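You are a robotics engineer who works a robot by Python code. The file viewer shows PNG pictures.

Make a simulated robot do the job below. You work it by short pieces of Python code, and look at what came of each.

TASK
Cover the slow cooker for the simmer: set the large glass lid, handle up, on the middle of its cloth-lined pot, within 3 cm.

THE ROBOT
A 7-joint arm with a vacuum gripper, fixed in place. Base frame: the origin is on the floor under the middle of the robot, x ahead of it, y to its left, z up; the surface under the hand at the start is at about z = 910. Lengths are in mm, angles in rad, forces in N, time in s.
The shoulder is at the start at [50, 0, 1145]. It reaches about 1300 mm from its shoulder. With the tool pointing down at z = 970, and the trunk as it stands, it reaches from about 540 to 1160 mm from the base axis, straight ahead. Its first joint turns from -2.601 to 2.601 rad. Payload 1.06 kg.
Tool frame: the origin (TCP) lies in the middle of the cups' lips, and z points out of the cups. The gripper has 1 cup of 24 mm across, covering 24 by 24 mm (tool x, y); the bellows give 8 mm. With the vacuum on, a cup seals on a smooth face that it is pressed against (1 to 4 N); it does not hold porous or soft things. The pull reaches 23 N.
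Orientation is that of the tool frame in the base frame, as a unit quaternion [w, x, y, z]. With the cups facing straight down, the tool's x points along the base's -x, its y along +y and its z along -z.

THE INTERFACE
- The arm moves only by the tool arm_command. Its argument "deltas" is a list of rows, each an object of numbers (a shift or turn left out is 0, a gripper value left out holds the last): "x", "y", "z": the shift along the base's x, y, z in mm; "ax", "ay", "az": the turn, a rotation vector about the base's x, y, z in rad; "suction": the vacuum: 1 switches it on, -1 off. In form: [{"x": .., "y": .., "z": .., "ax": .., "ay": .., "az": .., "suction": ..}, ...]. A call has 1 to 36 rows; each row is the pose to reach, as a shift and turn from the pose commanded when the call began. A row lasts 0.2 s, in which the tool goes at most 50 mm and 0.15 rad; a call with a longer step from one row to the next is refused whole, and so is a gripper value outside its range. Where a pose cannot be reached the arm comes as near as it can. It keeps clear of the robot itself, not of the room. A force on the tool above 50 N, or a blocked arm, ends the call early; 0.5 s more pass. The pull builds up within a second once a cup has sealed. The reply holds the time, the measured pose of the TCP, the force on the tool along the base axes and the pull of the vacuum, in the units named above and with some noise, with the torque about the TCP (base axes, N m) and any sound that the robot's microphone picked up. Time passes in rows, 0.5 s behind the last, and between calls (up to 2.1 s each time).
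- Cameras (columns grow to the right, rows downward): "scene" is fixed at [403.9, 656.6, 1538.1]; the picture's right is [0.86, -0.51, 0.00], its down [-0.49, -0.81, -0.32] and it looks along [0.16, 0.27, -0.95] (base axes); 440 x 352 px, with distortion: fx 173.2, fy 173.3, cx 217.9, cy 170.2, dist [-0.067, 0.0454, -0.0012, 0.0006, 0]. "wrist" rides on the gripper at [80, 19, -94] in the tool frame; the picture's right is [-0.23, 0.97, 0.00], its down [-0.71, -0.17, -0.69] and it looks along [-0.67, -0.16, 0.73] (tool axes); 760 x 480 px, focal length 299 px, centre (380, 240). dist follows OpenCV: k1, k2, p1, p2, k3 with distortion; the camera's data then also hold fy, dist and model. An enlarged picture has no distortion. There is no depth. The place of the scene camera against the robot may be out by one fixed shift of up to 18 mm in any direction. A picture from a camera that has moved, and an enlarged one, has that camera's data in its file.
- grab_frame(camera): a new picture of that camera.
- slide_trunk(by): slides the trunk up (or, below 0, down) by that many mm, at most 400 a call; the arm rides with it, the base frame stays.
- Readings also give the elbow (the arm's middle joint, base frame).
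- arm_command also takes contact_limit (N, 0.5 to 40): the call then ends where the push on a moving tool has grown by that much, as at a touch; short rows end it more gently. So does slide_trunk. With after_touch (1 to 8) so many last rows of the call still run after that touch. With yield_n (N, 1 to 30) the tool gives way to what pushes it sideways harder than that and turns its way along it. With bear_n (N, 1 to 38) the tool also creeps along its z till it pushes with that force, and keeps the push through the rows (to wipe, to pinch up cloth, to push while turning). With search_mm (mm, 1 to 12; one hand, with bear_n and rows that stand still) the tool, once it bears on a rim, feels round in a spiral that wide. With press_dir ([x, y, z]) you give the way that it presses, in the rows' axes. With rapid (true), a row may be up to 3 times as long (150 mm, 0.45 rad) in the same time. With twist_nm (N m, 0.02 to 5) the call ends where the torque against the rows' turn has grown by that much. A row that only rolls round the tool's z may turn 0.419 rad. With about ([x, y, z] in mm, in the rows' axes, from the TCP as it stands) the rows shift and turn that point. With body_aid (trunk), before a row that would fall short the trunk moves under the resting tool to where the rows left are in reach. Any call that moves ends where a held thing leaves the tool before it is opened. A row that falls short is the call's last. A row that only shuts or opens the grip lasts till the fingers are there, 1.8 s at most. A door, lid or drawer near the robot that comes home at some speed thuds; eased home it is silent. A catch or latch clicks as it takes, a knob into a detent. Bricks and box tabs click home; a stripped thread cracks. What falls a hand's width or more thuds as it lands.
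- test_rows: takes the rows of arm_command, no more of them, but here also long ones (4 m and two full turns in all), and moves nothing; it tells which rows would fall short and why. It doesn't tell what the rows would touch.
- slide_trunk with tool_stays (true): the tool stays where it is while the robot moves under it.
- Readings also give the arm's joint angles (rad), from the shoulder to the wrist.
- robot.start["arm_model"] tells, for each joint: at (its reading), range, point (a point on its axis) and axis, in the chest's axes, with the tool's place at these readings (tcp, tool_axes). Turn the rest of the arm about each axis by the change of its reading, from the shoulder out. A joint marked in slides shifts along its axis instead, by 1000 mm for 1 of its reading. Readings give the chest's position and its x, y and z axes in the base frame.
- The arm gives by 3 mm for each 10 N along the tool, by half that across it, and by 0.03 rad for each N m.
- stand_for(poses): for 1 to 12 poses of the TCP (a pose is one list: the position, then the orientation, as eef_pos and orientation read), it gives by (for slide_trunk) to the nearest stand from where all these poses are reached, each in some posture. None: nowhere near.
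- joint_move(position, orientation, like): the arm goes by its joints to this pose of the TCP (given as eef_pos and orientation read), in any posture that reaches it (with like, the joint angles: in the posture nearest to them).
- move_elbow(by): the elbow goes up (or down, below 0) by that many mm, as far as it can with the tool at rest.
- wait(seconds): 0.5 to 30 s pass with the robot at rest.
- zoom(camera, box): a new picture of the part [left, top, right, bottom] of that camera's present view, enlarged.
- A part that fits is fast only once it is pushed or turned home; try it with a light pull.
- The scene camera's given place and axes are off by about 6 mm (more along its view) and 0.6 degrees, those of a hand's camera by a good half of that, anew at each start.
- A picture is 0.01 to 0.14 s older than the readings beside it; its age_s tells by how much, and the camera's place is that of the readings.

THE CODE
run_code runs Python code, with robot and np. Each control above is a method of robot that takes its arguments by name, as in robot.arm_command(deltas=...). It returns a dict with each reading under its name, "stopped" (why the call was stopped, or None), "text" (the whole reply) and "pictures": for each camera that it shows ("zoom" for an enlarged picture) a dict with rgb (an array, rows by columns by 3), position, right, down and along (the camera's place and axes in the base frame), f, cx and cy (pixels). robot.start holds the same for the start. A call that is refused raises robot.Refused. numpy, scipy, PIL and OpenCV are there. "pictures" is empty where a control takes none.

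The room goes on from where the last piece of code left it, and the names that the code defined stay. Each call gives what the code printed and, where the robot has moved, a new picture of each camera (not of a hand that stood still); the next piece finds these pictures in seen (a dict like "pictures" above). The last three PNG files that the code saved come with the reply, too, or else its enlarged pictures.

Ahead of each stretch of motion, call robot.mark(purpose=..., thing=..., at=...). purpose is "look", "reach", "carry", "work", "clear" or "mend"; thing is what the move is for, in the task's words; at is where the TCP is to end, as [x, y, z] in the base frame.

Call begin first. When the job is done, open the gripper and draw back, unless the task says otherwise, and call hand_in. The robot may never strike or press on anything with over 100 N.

Request:
begin()

```text
The code runs in /workdir/runs/start0.
time: 0.0
eef_pos: [689.7, 636.7, 1294.2]
orientation: [0.001, 0.0, 1.0, 0.0]
wrist_force: [-0.1, 0.3, -0.2]
wrist_torque: [0.0, 0.01, 0.04]
pull: 0.1
joint angles: [-0.782, 1.934, 0.278, 0.209, 0.0, -1.934, 0.782]
elbow: [624.1, 574.4, 1453.8]
trunk travel left (down, up): [-640.0, 70.0]
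chest position: [-0.3, 0.1, 1143.9]
chest axes: [[1.0, 0.0004, 0.0], [-0.0004, 1.0, -0.0002], [0.0, 0.0002, 1.0]]
at 0 s; pictures: scene, wrist
```

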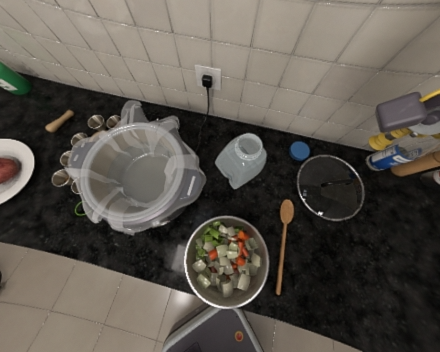

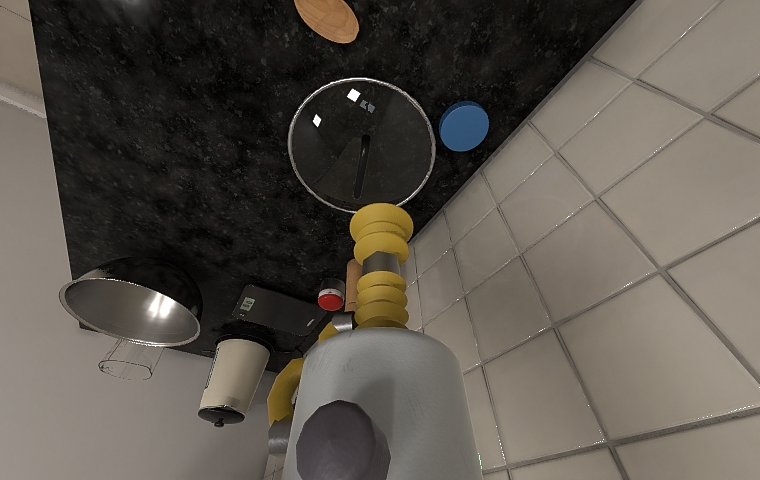

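```python
from PIL import Image
import cv2
print(robot.start.keys())
print(robot.start['text'])
for k,v in robot.start['pictures'].items():
    print(k,{a:b for a,b in v.items() if a!='rgb'})
print(robot.start['arm_model'])
z1=robot.zoom(camera='scene',box=[280,135,385,235])
z2=robot.zoom(camera='scene',box=[45,85,225,250])
z3=robot.zoom(camera='wrist',box=[270,60,460,230])
for z in (z1,z2,z3):
    p=z['pictures']['zoom']; print(p['rgb'].shape,{a:b for a,b in p.items() if a!='rgb'})
```

```text
dict_keys(['stopped', 'text', 'time', 'eef_pos', 'orientation', 'wrist_force', 'wrist_torque', 'pull', 'joint angles', 'elbow', 'trunk travel left (down, up)', 'chest position', 'chest axes', 'pictures', 'arm_model'])
time: 0.0
eef_pos: [689.7, 636.7, 1294.2]
orientation: [0.001, 0.0, 1.0, 0.0]
wrist_force: [-0.1, 0.3, -0.2]
wrist_torque: [0.0, 0.01, 0.04]
pull: 0.1
joint angles: [-0.782, 1.934, 0.278, 0.209, 0.0, -1.934, 0.782]
elbow: [624.1, 574.4, 1453.8]
trunk travel left (down, up): [-640.0, 70.0]
chest position: [-0.3, 0.1, 1143.9]
chest axes: [[1.0, 0.0004, 0.0], [-0.0004, 1.0, -0.0002], [0.0, 0.0002, 1.0]]
scene {'position': array([ 403.9,  656.6, 1538.1]), 'right': array([ 0.8582, -0.5132,  0.    ]), 'down': array([-0.4862, -0.8131, -0.3202]), 'along': array([ 0.1643,  0.2748, -0.9474]), 'f': 173.2, 'cx': 217.9, 'cy': 170.2, 'fy': 173.3, 'dist': array([-0.067 ,  0.0454, -0.0012,  0.0006,  0.    ]), 'model': 'radial', 'age_s': 0.083}
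wrist {'position': array([ 609.1,  655.8, 1390.2]), 'right': array([2.348e-01, 9.720e-01, 2.000e-04]), 'down': array([ 0.7071, -0.1711,  0.6861]), 'along': array([ 0.6669, -0.1609, -0.7275]), 'f': 299.1, 'cx': 380.0, 'cy': 240.0, 'age_s': 0.045}
{'at': [-0.78261, 1.934, 0.27681, 0.20944, 0.0, -1.934, 0.78226], 'range': [[-2.56563, 2.56563], [0.66323, 2.40855], [0.0, 0.31416], [0.0, 0.31416], [-2.86234, 2.86234], [-2.00713, 2.00713], [-3.00197, 3.00197]], 'point': [[50.0, -0.2, -129.9], [50.0, -0.2, 0.1], [472.0, 419.5, 226.4], [624.0, 570.7, 307.9], [624.0, 570.7, 307.9], [690.3, 636.6, 343.4], [690.3, 636.6, 278.4]], 'axis': [[0.0, 0.0002, -1.0], [0.7052, -0.709, -0.0001], [0.6628, 0.6591, 0.3554], [0.6628, 0.6591, 0.3554], [0.6628, 0.6591, 0.3554], [0.7052, -0.709, 0.0], [0.0001, 0.0001, -1.0]], 'slides': [False, False, True, True, False, False, False], 'tcp': [690.3, 636.6, 150.4], 'tool_axes': [[-1.0, -0.0004, -0.0001], [-0.0004, 1.0, 0.0001], [0.0001, 0.0001, -1.0]]}
(351, 440, 3) {'position': array([ 403.9,  656.6, 1538.1]), 'right': array([ 0.8582, -0.5132,  0.    ]), 'down': array([-0.4862, -0.8131, -0.3202]), 'along': array([ 0.1643,  0.2748, -0.9474]), 'f': 593.6, 'cx': -179.8, 'cy': 122.8, 'age_s': 0.083}
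(351, 440, 3) {'position': array([ 403.9,  656.6, 1538.1]), 'right': array([ 0.8582, -0.5132,  0.    ]), 'down': array([-0.4862, -0.8131, -0.3202]), 'along': array([ 0.1643,  0.2748, -0.9474]), 'f': 360.2, 'cx': 396.3, 'cy': 180.6, 'age_s': 0.083}
(480, 760, 3) {'position': array([ 609.1,  655.8, 1390.2]), 'right': array([2.348e-01, 9.720e-01, 2.000e-04]), 'down': array([ 0.7071, -0.1711,  0.6861]), 'along': array([ 0.6669, -0.1609, -0.7275]), 'f': 844.5, 'cx': 422.4, 'cy': 508.2, 'age_s': 0.045}
at 0 s; pictures: 002_zoom.png, 003_zoom.png, 004_zoom.png
```

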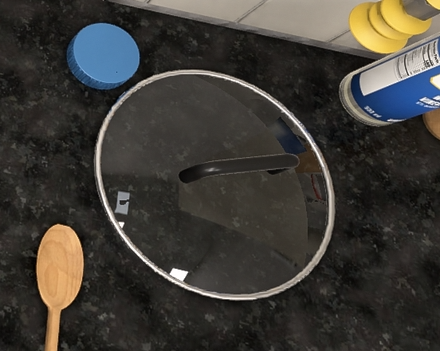

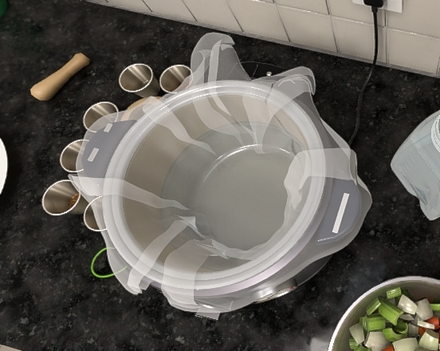

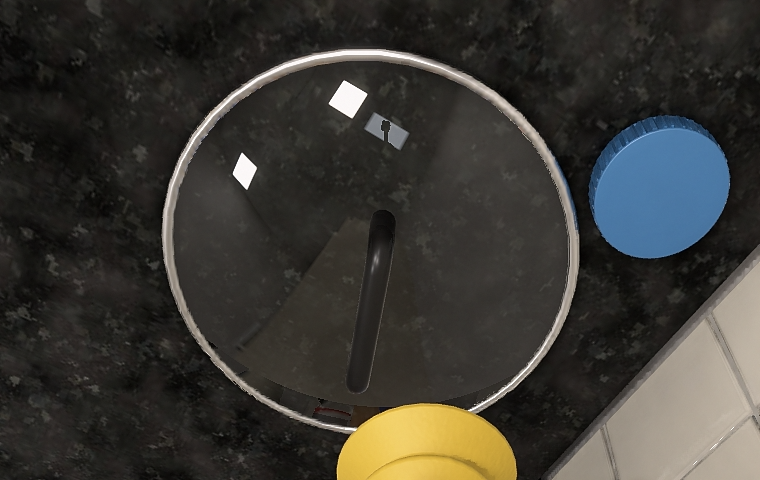

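```python
Z={'lid_s':z1['pictures']['zoom'],'pot_s':z2['pictures']['zoom'],'lid_w':z3['pictures']['zoom']}
def save(p,name,s=2):
    im=Image.fromarray(p['rgb'] if isinstance(p,dict) else p)
    im=im.resize((int(im.width*s),int(im.height*s)),Image.LANCZOS); im.save(name)
za=robot.zoom(camera='scene',box=[110,90,190,154])['pictures']['zoom']
zb=robot.zoom(camera='scene',box=[0,0,440,352])['pictures']['zoom']
zc=robot.zoom(camera='scene',box=[65,110,210,235])['pictures']['zoom']
save(za,'a.png');save(zb,'b.png',2.5);save(zc,'c.png',2.5)
for p in (za,zb,zc): print({a:b for a,b in p.items() if a!='rgb'})
```

```text
{'position': array([ 403.9,  656.6, 1538.1]), 'right': array([ 0.8582, -0.5132,  0.    ]), 'down': array([-0.4862, -0.8131, -0.3202]), 'along': array([ 0.1643,  0.2748, -0.9474]), 'f': 922.8, 'cx': 589.0, 'cy': 436.9, 'age_s': 0.083}
{'position': array([ 403.9,  656.6, 1538.1]), 'right': array([ 0.8582, -0.5132,  0.    ]), 'down': array([-0.4862, -0.8131, -0.3202]), 'along': array([ 0.1643,  0.2748, -0.9474]), 'f': 169.3, 'cx': 218.6, 'cy': 169.2, 'age_s': 0.083}
{'position': array([ 403.9,  656.6, 1538.1]), 'right': array([ 0.8582, -0.5132,  0.    ]), 'down': array([-0.4862, -0.8131, -0.3202]), 'along': array([ 0.1643,  0.2748, -0.9474]), 'f': 474.6, 'cx': 445.8, 'cy': 168.2, 'age_s': 0.083}
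at 0 s; pictures: a.png, b.png, c.png
```

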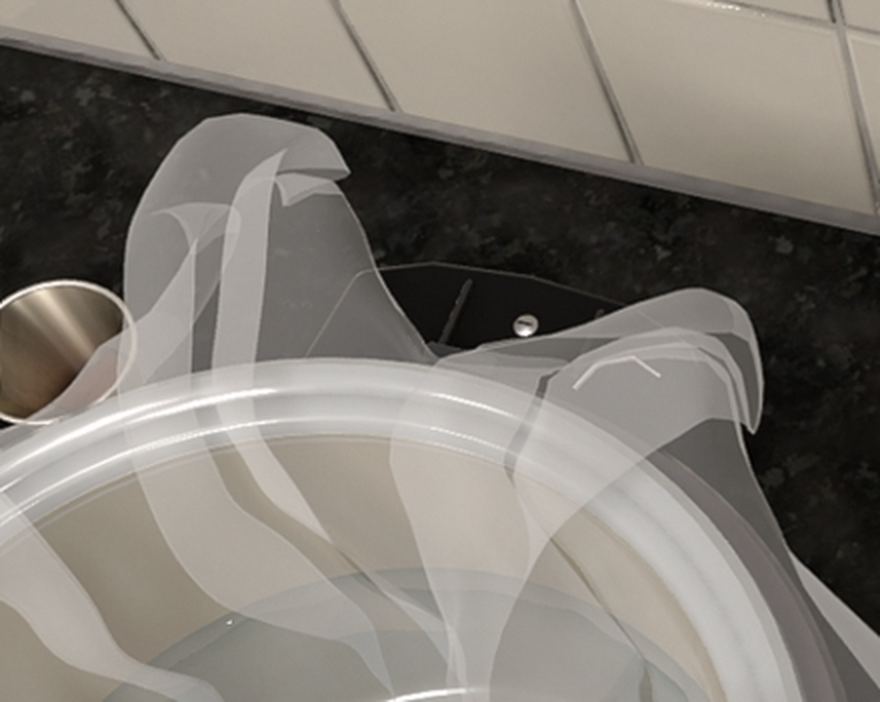

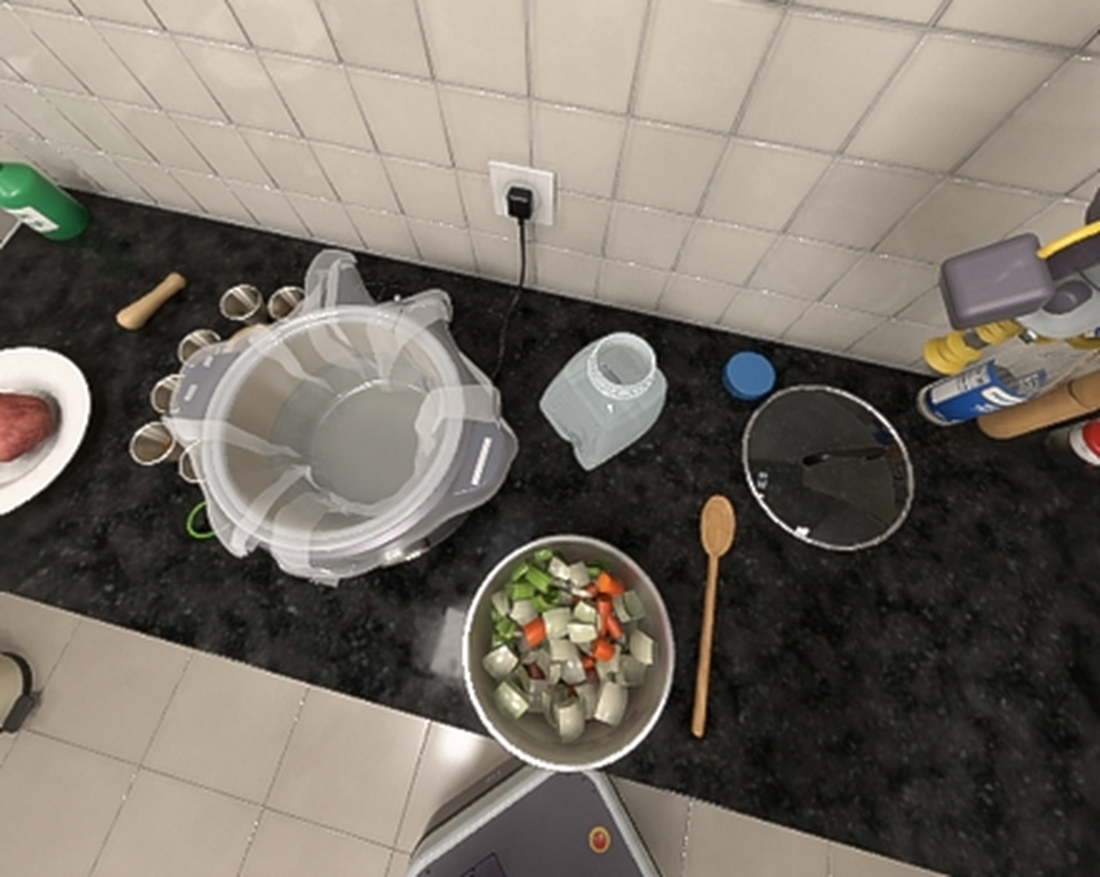

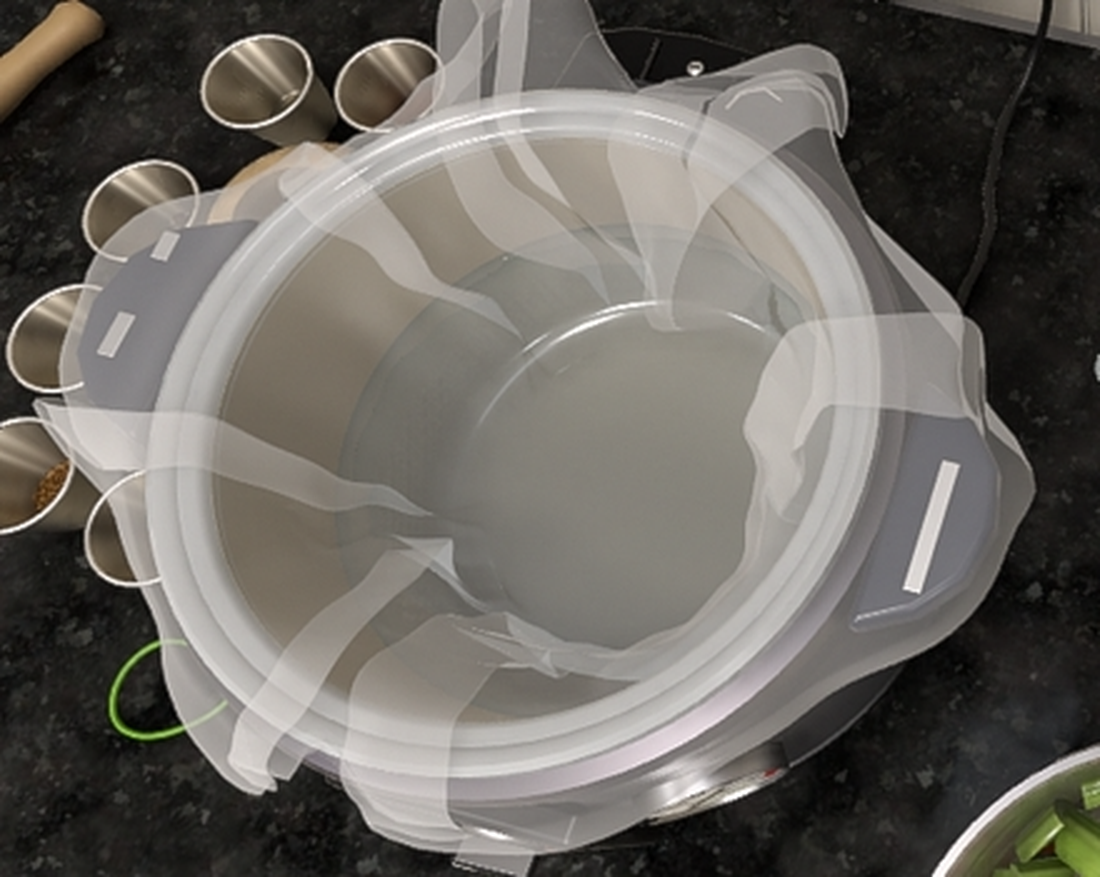

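```python
from scipy.optimize import least_squares
from scipy.ndimage import map_coordinates
def ray(p,u,v):
    d=p['along']+p['right']*(u-p['cx'])/p['f']+p['down']*(v-p['cy'])/p['f']
    return d/np.linalg.norm(d)
def onz(p,u,v,z):
    d=ray(p,u,v); return p['position']+d*(z-p['position'][2])/d[2]
def proj(p,X):
    X=np.atleast_2d(X)-p['position']
    a=X@p['along']
    return np.c_[p['cx']+p['f']*(X@p['right'])/a,p['cy']+p['f']*(X@p['down'])/a]
def tri(obs):
    A=np.zeros((3,3));b=np.zeros(3)
    for p,u,v in obs:
        d=ray(p,u,v);M=np.eye(3)-np.outer(d,d);A+=M;b+=M@p['position']
    X=np.linalg.solve(A,b)
    return X,[np.linalg.norm(np.cross(X-p['position'],ray(p,u,v))) for p,u,v in obs]
def ridge(p,ell,w=10,n=90,mode='outer'):
    (cx,cy),(a,b),ang=ell
    g=p['rgb'].astype(float).mean(2); out=[]
    for t in np.linspace(0,2*np.pi,n,endpoint=False):
        c,s=np.cos(np.radians(ang)),np.sin(np.radians(ang))
        q=np.array([a/2*np.cos(t)*c-b/2*np.sin(t)*s,a/2*np.cos(t)*s+b/2*np.sin(t)*c]); nrm=q/np.linalg.norm(q)
        ss=np.arange(-w,w,0.25); P=np.array([cx,cy])+q+ss[:,None]*nrm
        val=map_coordinates(g,[P[:,1],P[:,0]],order=1)
        if val.max()<110 or val[-1]>80 or val[0]>90: continue
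        th=(val.max()+45)/2*0.85
        idx=np.where(val>th)[0]
        out.append((P[idx[0]],P[idx[-1]]))
    return np.array(out)
e_s=cv2.fitEllipse(np.array([(97,160),(120,100),(185,72),(260,92),(315,150),(333,210),(310,270),(245,297),(170,277),(120,228)],np.float32))
e_w=cv2.fitEllipse(np.array([(168,240),(200,130),(280,72),(365,55),(470,82),(545,150),(574,250),(540,355),(480,405),(320,423),(225,370)],np.float32))
rs=ridge(Z['lid_s'],e_s,9);rw=ridge(Z['lid_w'],e_w,14)
def circ(P):
    A=np.c_[2*P[:,:2],np.ones(len(P))];s=np.linalg.lstsq(A,(P[:,:2]**2).sum(1),rcond=None)[0]
    r=np.sqrt(s[2]+s[0]**2+s[1]**2)
    f=least_squares(lambda x:np.linalg.norm(P[:,:2]-x[:2],axis=1)-x[2],[s[0],s[1],r],loss='soft_l1',f_scale=0.5)
    return f.x.round(1),np.std(f.fun).round(2)
for z in (905,910,915,920,925,930):
    print(z,[circ(np.array([onz(p,*q,z) for q in r.mean(1)])) for p,r in ((Z['lid_s'],rs),(Z['lid_w'],rw))], [circ(np.array([onz(p,*q,z) for q in r[:,1]]))[0][2] for p,r in ((Z['lid_s'],rs),(Z['lid_w'],rw))])
print('blue cap',tri([(Z['lid_s'],106,53),(Z['lid_w'],662,192)]))
print('spoon tip',tri([(Z['lid_s'],60,224),(robot.start['pictures']['wrist'],355,39)]))
zh=robot.zoom(camera='scene',box=[295,155,368,213])['pictures']['zoom']
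zw=robot.zoom(camera='wrist',box=[300,125,426,205])['pictures']['zoom']
def gam(a,g=0.55): return (255*(a/255.)**g).astype(np.uint8)
save(gam(zh['rgb']),'a.png',2.5);save(gam(zw['rgb']),'b.png',1.5)
```

```text
905 [(array([849.4, 566.3, 125.1]), np.float64(0.44)), (array([850.1, 565.1, 125.4]), np.float64(0.28))] [np.float64(127.8), np.float64(128.2)]
910 [(array([845.9, 567.1, 124.1]), np.float64(0.44)), (array([847.6, 566. , 124.2]), np.float64(0.28))] [np.float64(126.8), np.float64(126.8)]
915 [(array([842.4, 567.8, 123.1]), np.float64(0.44)), (array([845.1, 566.9, 122.9]), np.float64(0.28))] [np.float64(125.8), np.float64(125.5)]
920 [(array([838.9, 568.5, 122.1]), np.float64(0.43)), (array([842.6, 567.9, 121.6]), np.float64(0.27))] [np.float64(124.7), np.float64(124.2)]
925 [(array([835.4, 569.2, 121.1]), np.float64(0.43)), (array([840.1, 568.8, 120.3]), np.float64(0.27))] [np.float64(123.7), np.float64(122.9)]
930 [(array([831.8, 569.9, 120.1]), np.float64(0.43)), (array([837.7, 569.7, 119. ]), np.float64(0.27))] [np.float64(122.7), np.float64(121.6)]
blue cap (array([828.1408296 , 739.22702964, 930.10008824]), [np.float64(0.21418090364946335), np.float64(0.21418090364942263)])
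spoon tip (array([680.61948413, 606.63560449, 892.14953779]), [np.float64(4.1297785120793495), np.float64(4.129778512079182)])
at 0 s; pictures: a.png, b.png
```

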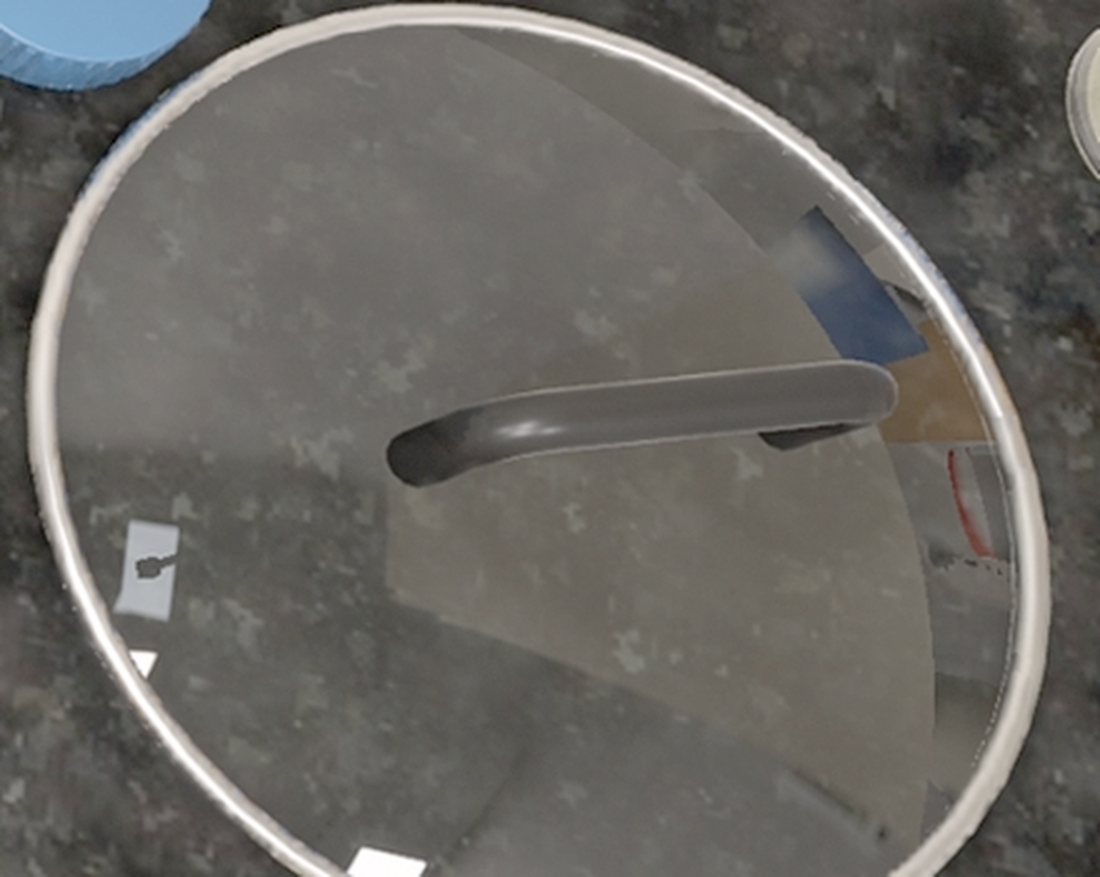

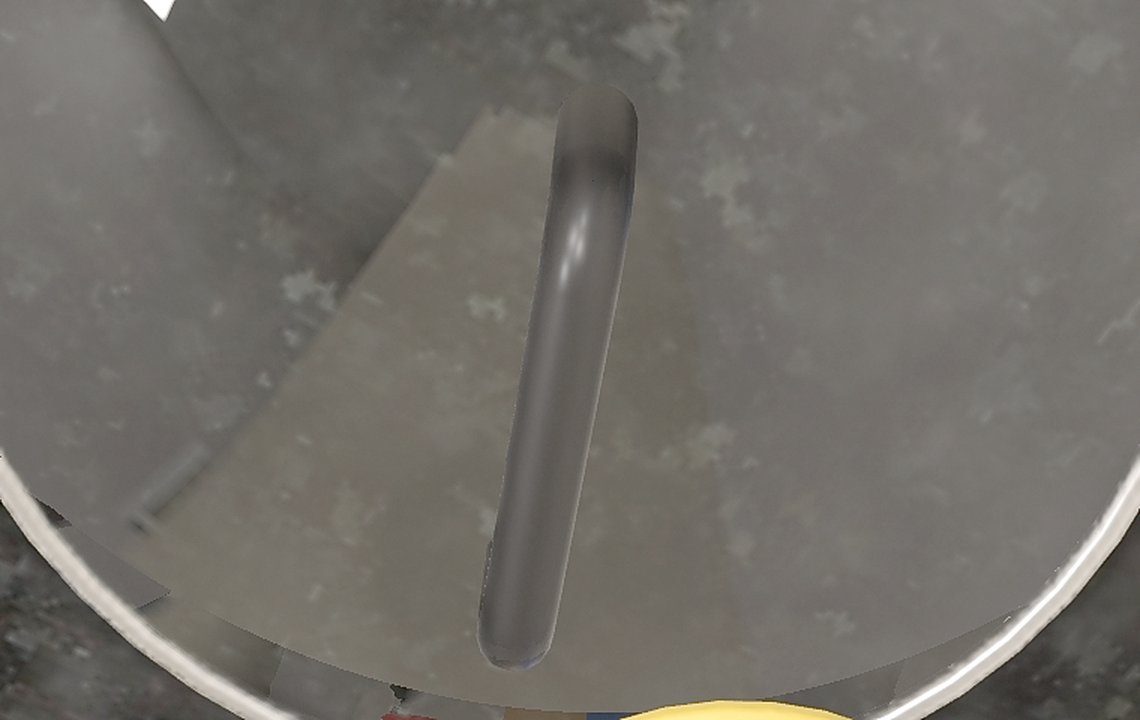

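```python
def up(u,v,s): return ((u+0.5)/s-0.5,(v+0.5)/s-0.5)
print('near foot',tri([(zh,*up(413,459,2.5)),(zw,*up(597,120,1.5))]))
for z in (925,930,935,940,945,950):
    a=onz(zh,*up(413,459,2.5),z);b=onz(zh,*up(783,423,2.5),z);c=onz(zw,*up(597,120,1.5),z)
    print(z,a.round(1),b.round(1),((a+b)/2).round(1),np.linalg.norm(a-b).round(1),c.round(1))
# bar: intersect the two planes
def plane(p,a,b):
    n=np.cross(ray(p,*a),ray(p,*b));n/=np.linalg.norm(n);return n,n@p['position']
n1,d1=plane(zh,up(560,419,2.5),up(820,394,2.5));n2,d2=plane(zw,up(575,300,1.5),up(523,590,1.5))
dirb=np.cross(n1,n2);dirb/=np.linalg.norm(dirb);print(dirb)
for z in (955,960,965,970,975,980,985):
    a=onz(zh,*up(560,419,2.5),z);b=onz(zh,*up(820,394,2.5),z);c=onz(zw,*up(575,300,1.5),z);d=onz(zw,*up(523,590,1.5),z)
    def off(a,b,C):
        t=(b-a)[:2];t/=np.linalg.norm(t);return round(float(t[0]*(a[1]-C[1])-t[1]*(a[0]-C[0])),1),round(float(np.degrees(np.arctan2(t[1],t[0]))),1)
    print(z,off(a,b,(842.4,567.8)),off(c,d,(845.1,566.9)),onz(zw,*up(514,668,1.5),z).round(1),onz(zh,*up(897,393,2.5),z).round(1))
print('bar width',np.linalg.norm(onz(zw,*up(533,300,1.5),975)-onz(zw,*up(615,314,1.5),975)))
# pot rim
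outer=[(148,470),(160,385),(200,300),(262,218),(340,155),(440,108),(560,89),(660,100),(760,142),(835,215),(872,300),(880,400),(862,490),(820,575),(750,660),(660,728),(560,768),(450,778),(340,752),(240,685),(175,590)]
inner=[(212,470),(225,385),(262,305),(330,222),(420,165),(560,137),(660,152),(760,210),(815,290),(832,400),(805,510),(740,605),(640,682),(550,714),(470,720),(370,698),(270,625),(225,545)]
for z in (1060,1080,1100,1120,1140,1160,1180):
    print(z,[circ(np.array([onz(zc,*up(*q,2.5),z) for q in L])) for L in (outer,inner)])
```

```text
near foot (array([809.31535711, 584.79022031, 926.88141571]), [np.float64(0.5111699307647233), np.float64(0.5111699307644836)])
925 [810.4 585.1 925. ] [896.3 544.5 925. ] [853.3 564.8 925. ] 95.0 [810.3 584.  925. ]
930 [807.1 585.7 930. ] [892.2 545.4 930. ] [849.7 565.5 930. ] 94.2 [808.1 584.8 930. ]
935 [803.8 586.2 935. ] [888.2 546.3 935. ] [846.  566.3 935. ] 93.4 [805.9 585.5 935. ]
940 [800.5 586.8 940. ] [884.2 547.2 940. ] [842.3 567.  940. ] 92.6 [803.8 586.3 940. ]
945 [797.1 587.4 945. ] [880.2 548.2 945. ] [838.7 567.8 945. ] 91.9 [801.6 587.1 945. ]
950 [793.8 588.  950. ] [876.2 549.1 950. ] [835.  568.5 950. ] 91.1 [799.4 587.8 950. ]
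[-0.90635723  0.42037419  0.04245128]
955 (2.7, -25.3) (1.2, -25.0) [901.8 542.8 955. ] [900.9 541.4 955. ]
960 (1.8, -25.3) (0.9, -25.0) [898.4 544.1 960. ] [896.6 542.4 960. ]
965 (0.8, -25.3) (0.7, -25.0) [895.  545.4 965. ] [892.4 543.4 965. ]
970 (-0.1, -25.3) (0.5, -25.0) [891.7 546.7 970. ] [888.1 544.4 970. ]
975 (-1.1, -25.3) (0.2, -25.0) [888.3 548.  975. ] [883.9 545.4 975. ]
980 (-2.0, -25.3) (0.0, -25.0) [884.9 549.3 980. ] [879.6 546.3 980. ]
985 (-2.9, -25.3) (-0.2, -25.0) [881.6 550.6 985. ] [875.3 547.3 985. ]
bar width 13.994243216466248
1060 [(array([273.3, 935.2, 155.1]), np.float64(1.57)), (array([274.7, 931. , 131.1]), np.float64(1.5))]
1080 [(array([278.8, 923.5, 148.6]), np.float64(1.5)), (array([280.1, 919.5, 125.6]), np.float64(1.43))]
1100 [(array([284.3, 911.9, 142.1]), np.float64(1.44)), (array([285.5, 908. , 120.2]), np.float64(1.37))]
1120 [(array([289.7, 900.2, 135.7]), np.float64(1.37)), (array([290.9, 896.6, 114.7]), np.float64(1.31))]
1140 [(array([295.2, 888.6, 129.2]), np.float64(1.3)), (array([296.3, 885.1, 109.2]), np.float64(1.24))]
1160 [(array([300.7, 876.9, 122.7]), np.float64(1.24)), (array([301.7, 873.6, 103.7]), np.float64(1.18))]
1180 [(array([306.1, 865.3, 116.2]), np.float64(1.17)), (array([307.1, 862.1,  98.2]), np.float64(1.12))]
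at 0 s; pictures: none, as the robot has not moved
```

```python
zg=robot.zoom(camera='scene',box=[355,85,440,165])['pictures']['zoom']
zg2=robot.zoom(camera='wrist',box=[230,190,510,480])['pictures']['zoom']
zj=robot.zoom(camera='scene',box=[200,120,290,195])['pictures']['zoom']
save(zg,'a.png',2.5);save(zg2,'b.png',1.6);save(zj,'c.png',2)
for p in (zg,zg2,zj): print({a:b for a,b in p.items() if a!='rgb'})
```

```text
{'position': array([ 403.9,  656.6, 1538.1]), 'right': array([ 0.8582, -0.5132,  0.    ]), 'down': array([-0.4862, -0.8131, -0.3202]), 'along': array([ 0.1643,  0.2748, -0.9474]), 'f': 740.6, 'cx': -548.6, 'cy': 371.0, 'age_s': 0.083}
{'position': array([ 609.1,  655.8, 1390.2]), 'right': array([2.348e-01, 9.720e-01, 2.000e-04]), 'down': array([ 0.7071, -0.1711,  0.6861]), 'along': array([ 0.6669, -0.1609, -0.7275]), 'f': 495.0, 'cx': 396.6, 'cy': 82.8, 'age_s': 0.045}
{'position': array([ 403.9,  656.6, 1538.1]), 'right': array([ 0.8582, -0.5132,  0.    ]), 'down': array([-0.4862, -0.8131, -0.3202]), 'along': array([ 0.1643,  0.2748, -0.9474]), 'f': 800.0, 'cx': 92.8, 'cy': 234.7, 'age_s': 0.083}
at 0 s; pictures: a.png, b.png, c.png
```

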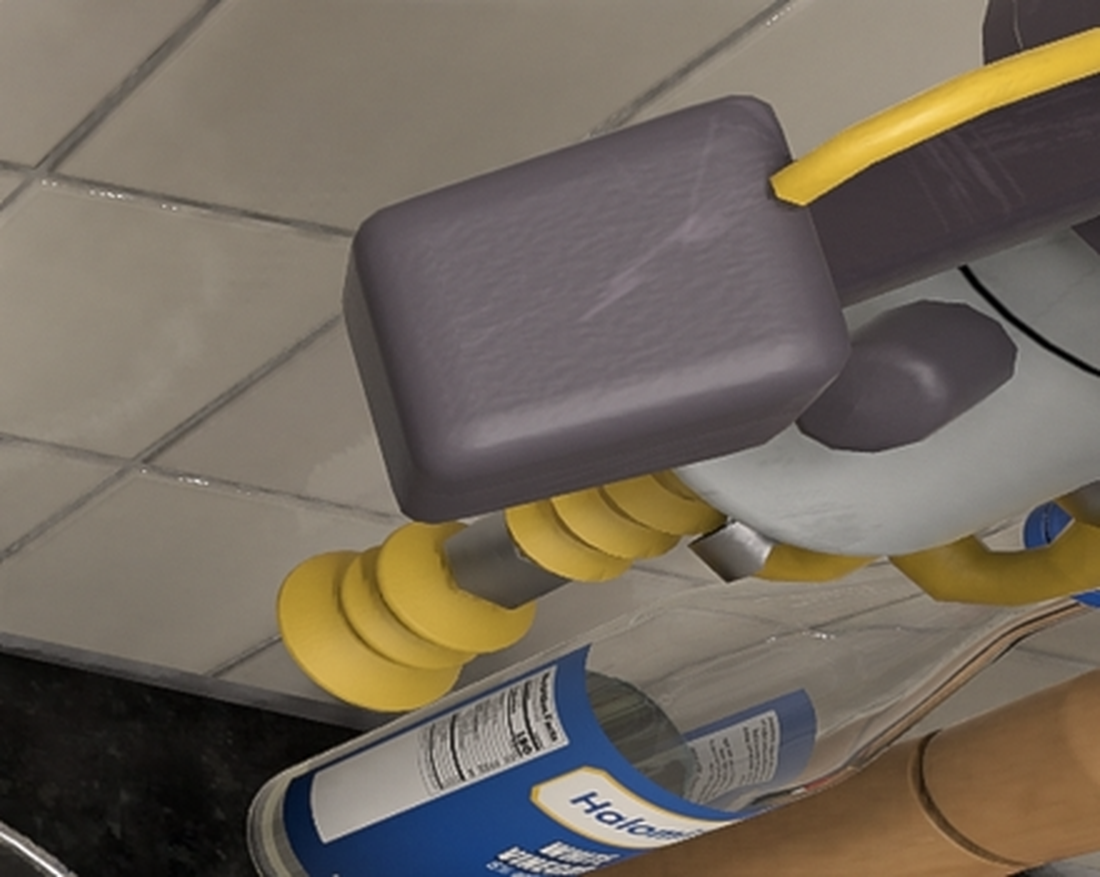

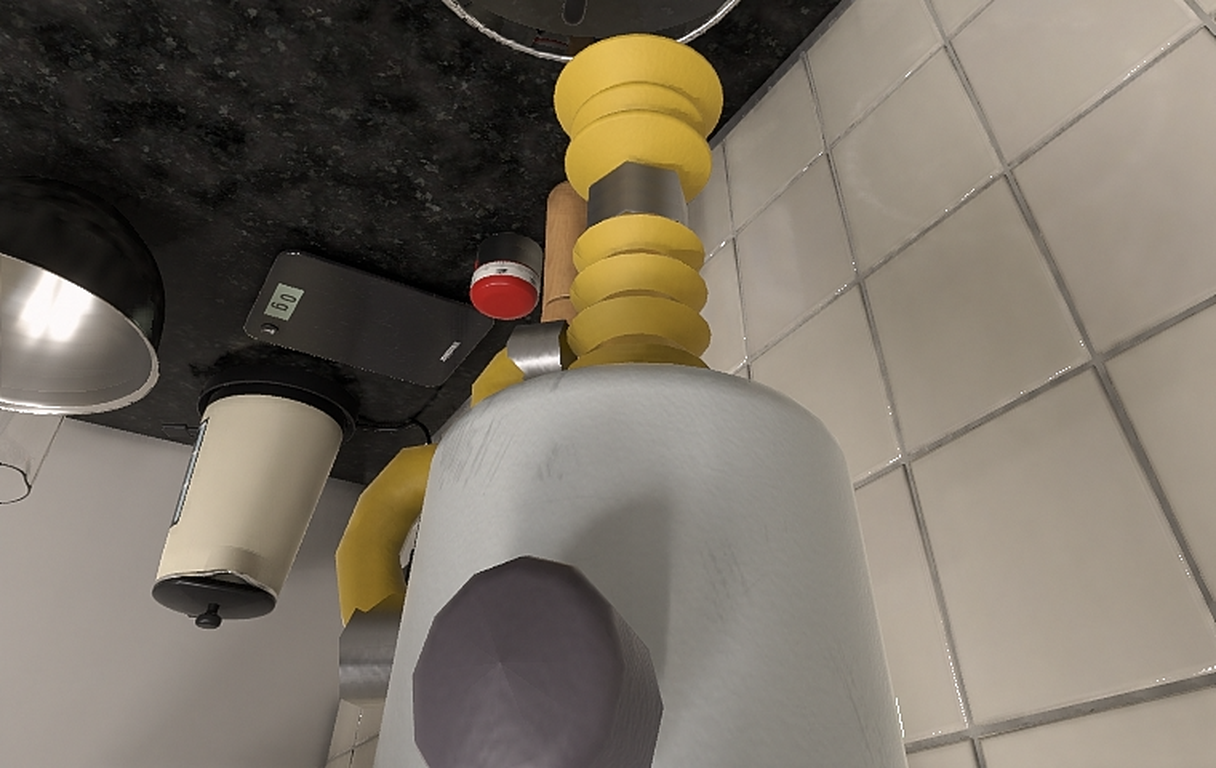

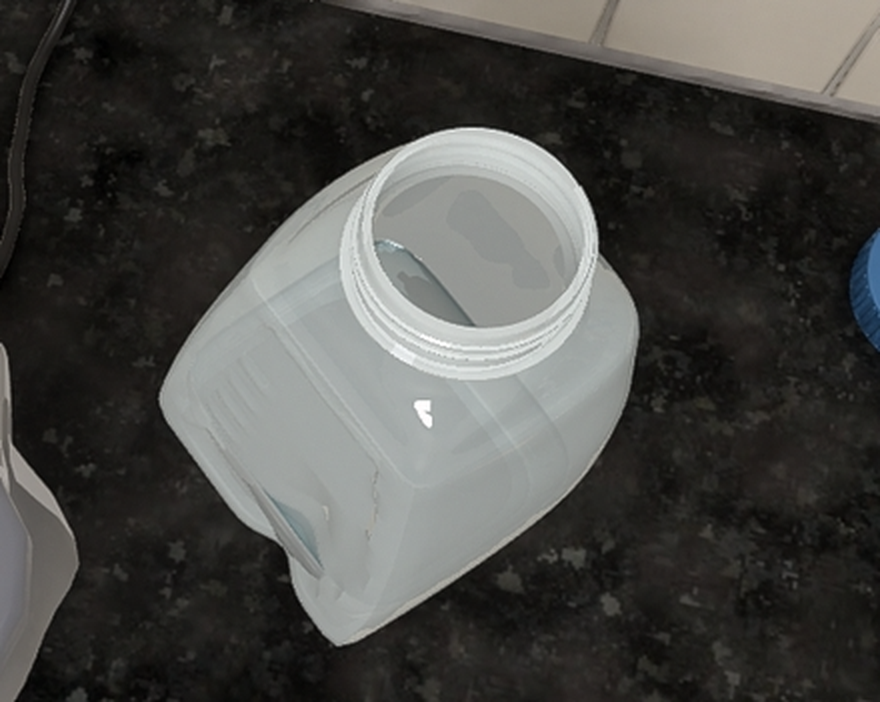

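```python
from scipy.spatial.transform import Rotation as Rot
def refl(p,u,v,C,R,ztop):
    c=np.array([C[0],C[1],ztop-R]);d=ray(p,u,v);o=p['position']-c
    b=o@d;t=-b-np.sqrt(b*b-(o@o-R*R));X=o+t*d;n=X/R
    return d-2*(d@n)*n,np.linalg.norm(X[:2])
for R in (200,250,300,350,400,500,700):
    zt=918+121**2/2/R
    o=[]
    for (a,b) in (((zh,*up(150,567,2.5)),(Z['lid_w'],386,126)),((Z['lid_s'],179,275),(Z['lid_w'],245,170)),((zh,*up(388,598,2.5)),(zw,*up(487,108,1.5)))):
        r1,q1=refl(*a,(842.4,567.8),R,zt);r2,q2=refl(*b,(845.1,566.9),R,zt)
        o.append((round(float(np.degrees(np.arccos(r1@r2))),1),round(q1),round(q2)))
    print(R,round(zt,1),o)
capd=np.linalg.norm(onz(Z['lid_w'],594,200,928)-onz(Z['lid_w'],730,185,928));print('cap dia',capd)
for z in (1080,1110,1130,1150,1170):
    a=onz(zj,*up(362,235,2),z);b=onz(zj,*up(598,235,2),z);print(z,((a+b)/2).round(),np.linalg.norm(a-b).round(1))
print('jug base',onz(zj,*up(162,405,2),915).round(),onz(zj,*up(340,643,2),915).round())
print('wall',onz(zb,*up(100,197,2.5),910).round(),onz(zb,*up(900,372,2.5),910).round())
print('bottle',onz(zb,*up(935,403,2.5),910).round())
p0=np.array(robot.start['eef_pos'])
print(robot.test_rows(deltas=[dict(zip('xyz',map(float,np.array(q)-p0))) for q in ((832,539,1030),(835,545,938),(835,545,1230),(275,890,1230),(275,890,1110))])['text'])
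```

```text
200 954.6 [(0.9, 109, 93), (3.7, 117, 95), (3.1, 71, 51)]
250 947.3 [(1.5, 109, 93), (1.0, 118, 95), (0.3, 69, 49)]
300 942.4 [(3.1, 109, 92), (2.0, 118, 95), (1.5, 67, 47)]
350 938.9 [(4.2, 108, 92), (3.2, 118, 94), (2.7, 66, 46)]
400 936.3 [(5.0, 108, 91), (4.1, 118, 94), (3.6, 65, 45)]
500 932.6 [(6.1, 108, 91), (5.4, 118, 94), (4.8, 63, 44)]
700 928.5 [(7.4, 108, 90), (6.8, 118, 94), (6.1, 62, 43)]
cap dia 74.4868847161849
1080 [ 604.  809. 1080.] 75.0
1110 [ 591.  799. 1110.] 70.1
1130 [ 582.  793. 1130.] 66.9
1150 [ 573.  786. 1150.] 63.6
1170 [ 565.  779. 1170.] 60.3
jug base [518. 867. 915.] [527. 744. 915.]
wall [  14. 1671.  910.] [1053.  620.  910.]
bottle [1061.  552.  910.]
every row is in reach
at 0 s; pictures: scene, wrist
```

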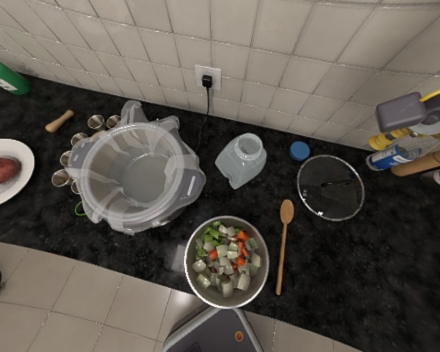

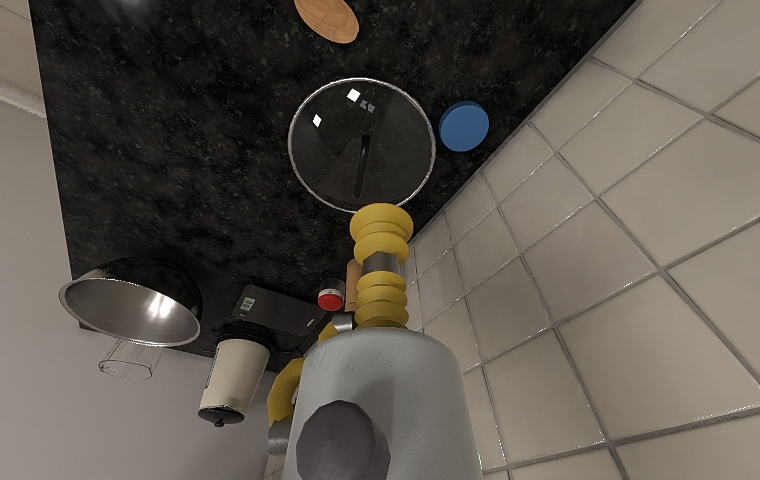

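```python
def Rq(q): return Rot.from_quat([q[1],q[2],q[3],q[0]])
def mkrows(P,RV,**kw):
    return [dict(x=float(p[0]),y=float(p[1]),z=float(p[2]),ax=float(r[0]),ay=float(r[1]),az=float(r[2]),**kw) for p,r in zip(P,RV)]
def bez(ctrl,n,ease=True):
    from math import comb
    ctrl=np.array(ctrl,float);k=len(ctrl)-1;t=np.linspace(0,1,600)
    B=sum(comb(k,i)*(t**i*(1-t)**(k-i))[:,None]*ctrl[i] for i in range(k+1))
    s=np.r_[0,np.cumsum(np.linalg.norm(np.diff(B,axis=0),axis=1))];s/=s[-1]
    u=np.arange(1,n+1)/n
    if ease:u=0.5-0.5*np.cos(np.pi*u)
    return np.c_[[np.interp(u,s,B[:,i]) for i in range(3)]].T,u
C=np.array([845.0,567.2]);ha=np.radians(-25);side=np.array([np.sin(ha),-np.cos(ha),0]);OFF=24;RD=255
th=np.arcsin(OFF/RD);nrm=side*np.sin(th)+np.array([0,0,np.cos(th)])
G=np.r_[C,944]+side*OFF
rv=np.cross([0,0,1],side)*th
pre=G+nrm*65
print(G,nrm,pre,rv)
P,u=bez([p0,p0+np.array([70,-50,-70]),pre+nrm*110,pre],13)
robot.mark(purpose='reach',thing='large glass lid',at=[float(x) for x in G.round(1)])
r=robot.arm_command(deltas=mkrows(P-p0,u[:,None]*rv))
print(r['text'])
w1=robot.grab_frame(camera='wrist')['pictures']['wrist']
s1=robot.zoom(camera='scene',box=[280,135,385,235])['pictures']['zoom']
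save(gam(w1['rgb'],0.7),'a.png',2);save(s1,'b.png',2)
print({a:b for a,b in w1.items() if a!='rgb'})
```

```text
[834.85716172 545.44861311 944.        ] [-0.03977584 -0.08529956  0.99556108] [ 832.27173235  539.90414194 1008.71147035] [ 0.08542599 -0.03983479  0.        ]
time: 3.0
eef_pos: [833.3, 541.4, 1009.7]
orientation: [0.02, -0.001, 0.999, 0.041]
wrist_force: [0.5, -0.4, -0.5]
wrist_torque: [-0.02, 0.02, 0.0]
pull: 0.0
joint angles: [-0.595, 1.634, 0.26, 0.197, 0.045, -1.553, 0.595]
elbow: [741.4, 468.8, 1197.7]
joints allow a turn about the tool's z of: [2.269, -3.491]
trunk travel left (down, up): [-640.0, 70.0]
chest position: [-0.2, 0.1, 1143.9]
chest axes: [[1.0, 0.0, -0.0001], [0.0, 1.0, -0.0002], [0.0001, 0.0002, 1.0]]
{'position': array([ 749.8,  551. , 1103.2]), 'right': array([0.2316, 0.9688, 0.089 ]), 'down': array([ 0.6794, -0.2265,  0.6979]), 'along': array([ 0.6963, -0.1011, -0.7106]), 'f': 299.1, 'cx': 380.0, 'cy': 240.0, 'age_s': 0.035}
at 3 s; pictures: scene, wrist, a.png, b.png
```

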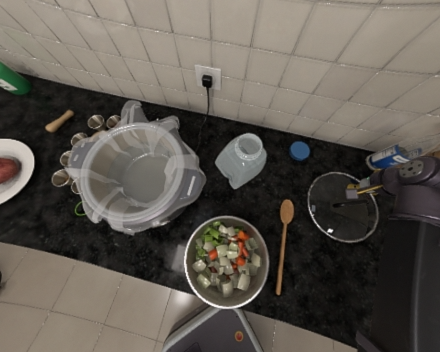

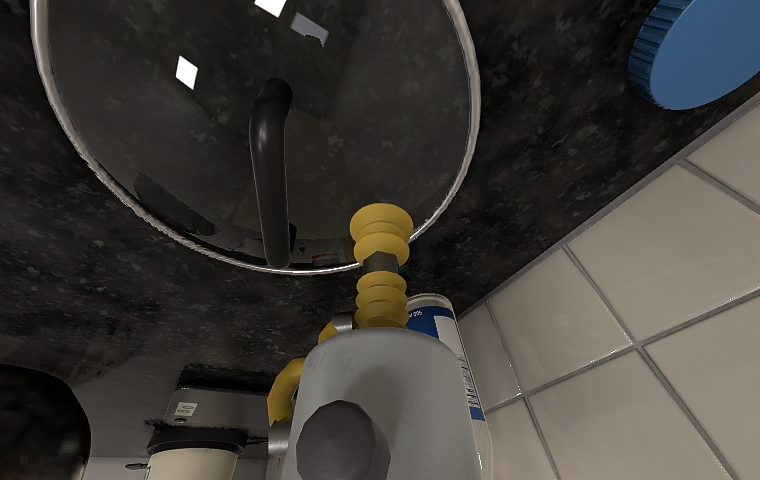

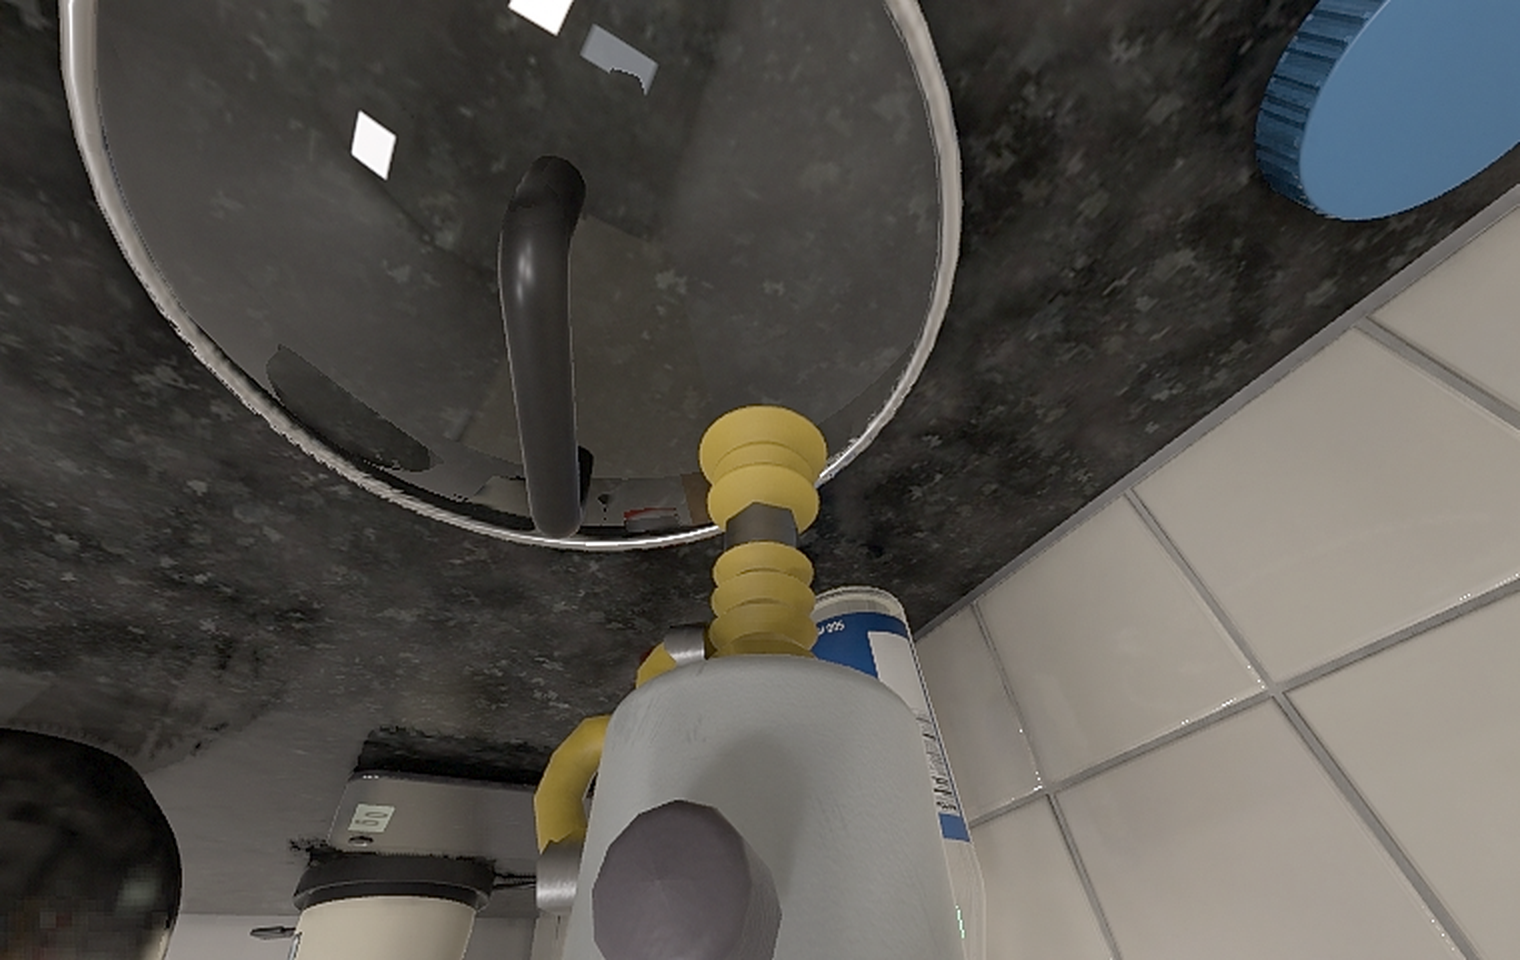

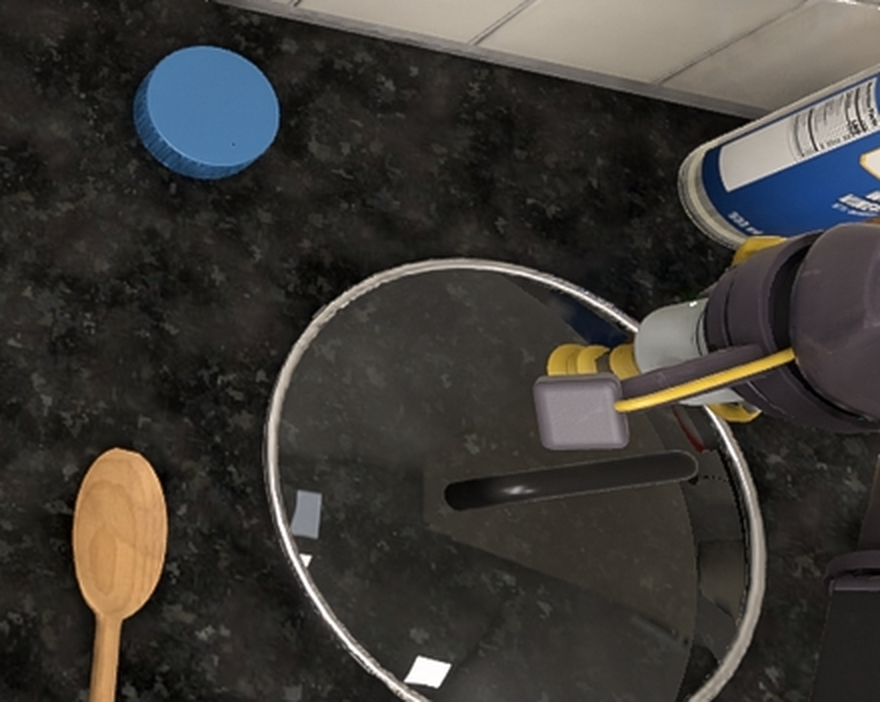

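```python
s2=robot.zoom(camera='scene',box=[293,160,393,250])['pictures']['zoom']
rr=robot.grab_frame(camera='wrist');w2=rr['pictures']['wrist'];print(rr['text'])
print('wrist diff',np.abs(cv2.GaussianBlur(w2['rgb'],(5,5),0).astype(float)-cv2.GaussianBlur(w1['rgb'],(5,5),0)).max())
wp=[(78,20),(82,100),(107,200),(160,295),(240,385),(340,465),(450,520),(590,545),(690,537),(850,455),(905,385),(942,290),(950,190),(935,85),(905,10)]
sp=[(272,450),(290,365),(350,295),(460,263),(560,285),(625,322),(740,470),(757,560),(745,640),(295,560),(345,640),(400,690)]
for z in (910,915,920):
    print(z,circ(np.array([onz(w1,*up(*q,2),z) for q in wp])),circ(np.array([onz(s1,*up(*q,2),z) for q in sp])))
for z in (935,940,945):
    print('feet',z,onz(w1,*up(553,186,2),z).round(1),onz(w1,*up(570,462,2),z).round(1),onz(s1,*up(458,495,2),z).round(1))
for z in (965,970,975,980):
    a=onz(w1,*up(537,300,2),z);b=onz(w1,*up(551,480,2),z);print('bar',z,a.round(1),b.round(1),np.degrees(np.arctan2(*(b-a)[1::-1])).round(1),onz(s1,*up(560,481,2),z).round(1),onz(s1,*up(665,466,2),z).round(1),np.linalg.norm(onz(w1,*up(502,300,2),z)-onz(w1,*up(571,300,2),z)).round(1))
full=robot.zoom(camera='scene',box=[0,0,440,352])['pictures']['zoom']
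d=np.abs(full['rgb'].astype(float)-zb['rgb']).mean(2)
save(gam(s2['rgb'],0.7),'a.png',2.5);save(np.clip(d*4,0,255).astype(np.uint8),'b.png',2)
```

```text
taken
wrist diff 14.0
910 (array([837.3, 482.8, 128.4]), np.float64(0.6)) (array([833.2, 489.8, 124. ]), np.float64(0.67))
915 (array([835. , 484.6, 125.1]), np.float64(0.58)) (array([829.8, 491.1, 123. ]), np.float64(0.67))
920 (array([832.8, 486.4, 121.8]), np.float64(0.57)) (array([826.4, 492.5, 122. ]), np.float64(0.66))
feet 935 [793.4 500.5 935. ] [882.8 462.  935. ] [792.1 508.6 935. ]
feet 940 [792.1 502.  940. ] [878.9 464.6 940. ] [788.9 509.9 940. ]
feet 945 [790.8 503.5 945. ] [874.9 467.3 945. ] [785.7 511.1 945. ]
bar 965 [808.4 493.8 965. ] [864.2 469.  965. ] -24.0 [819.2 495.9 965. ] [867.6 475.3 965. ] 16.2
bar 970 [806.3 495.9 970. ] [860.1 472.  970. ] -24.0 [815.6 497.3 970. ] [863.6 476.9 970. ] 15.6
bar 975 [804.2 498.  975. ] [855.9 475.  975. ] -24.0 [812.  498.7 975. ] [859.5 478.4 975. ] 15.0
bar 980 [802. 500. 980.] [851.8 477.9 980. ] -24.0 [808.4 500.1 980. ] [855.5 480.  980. ] 14.4
at 3 s; pictures: a.png, b.png
```

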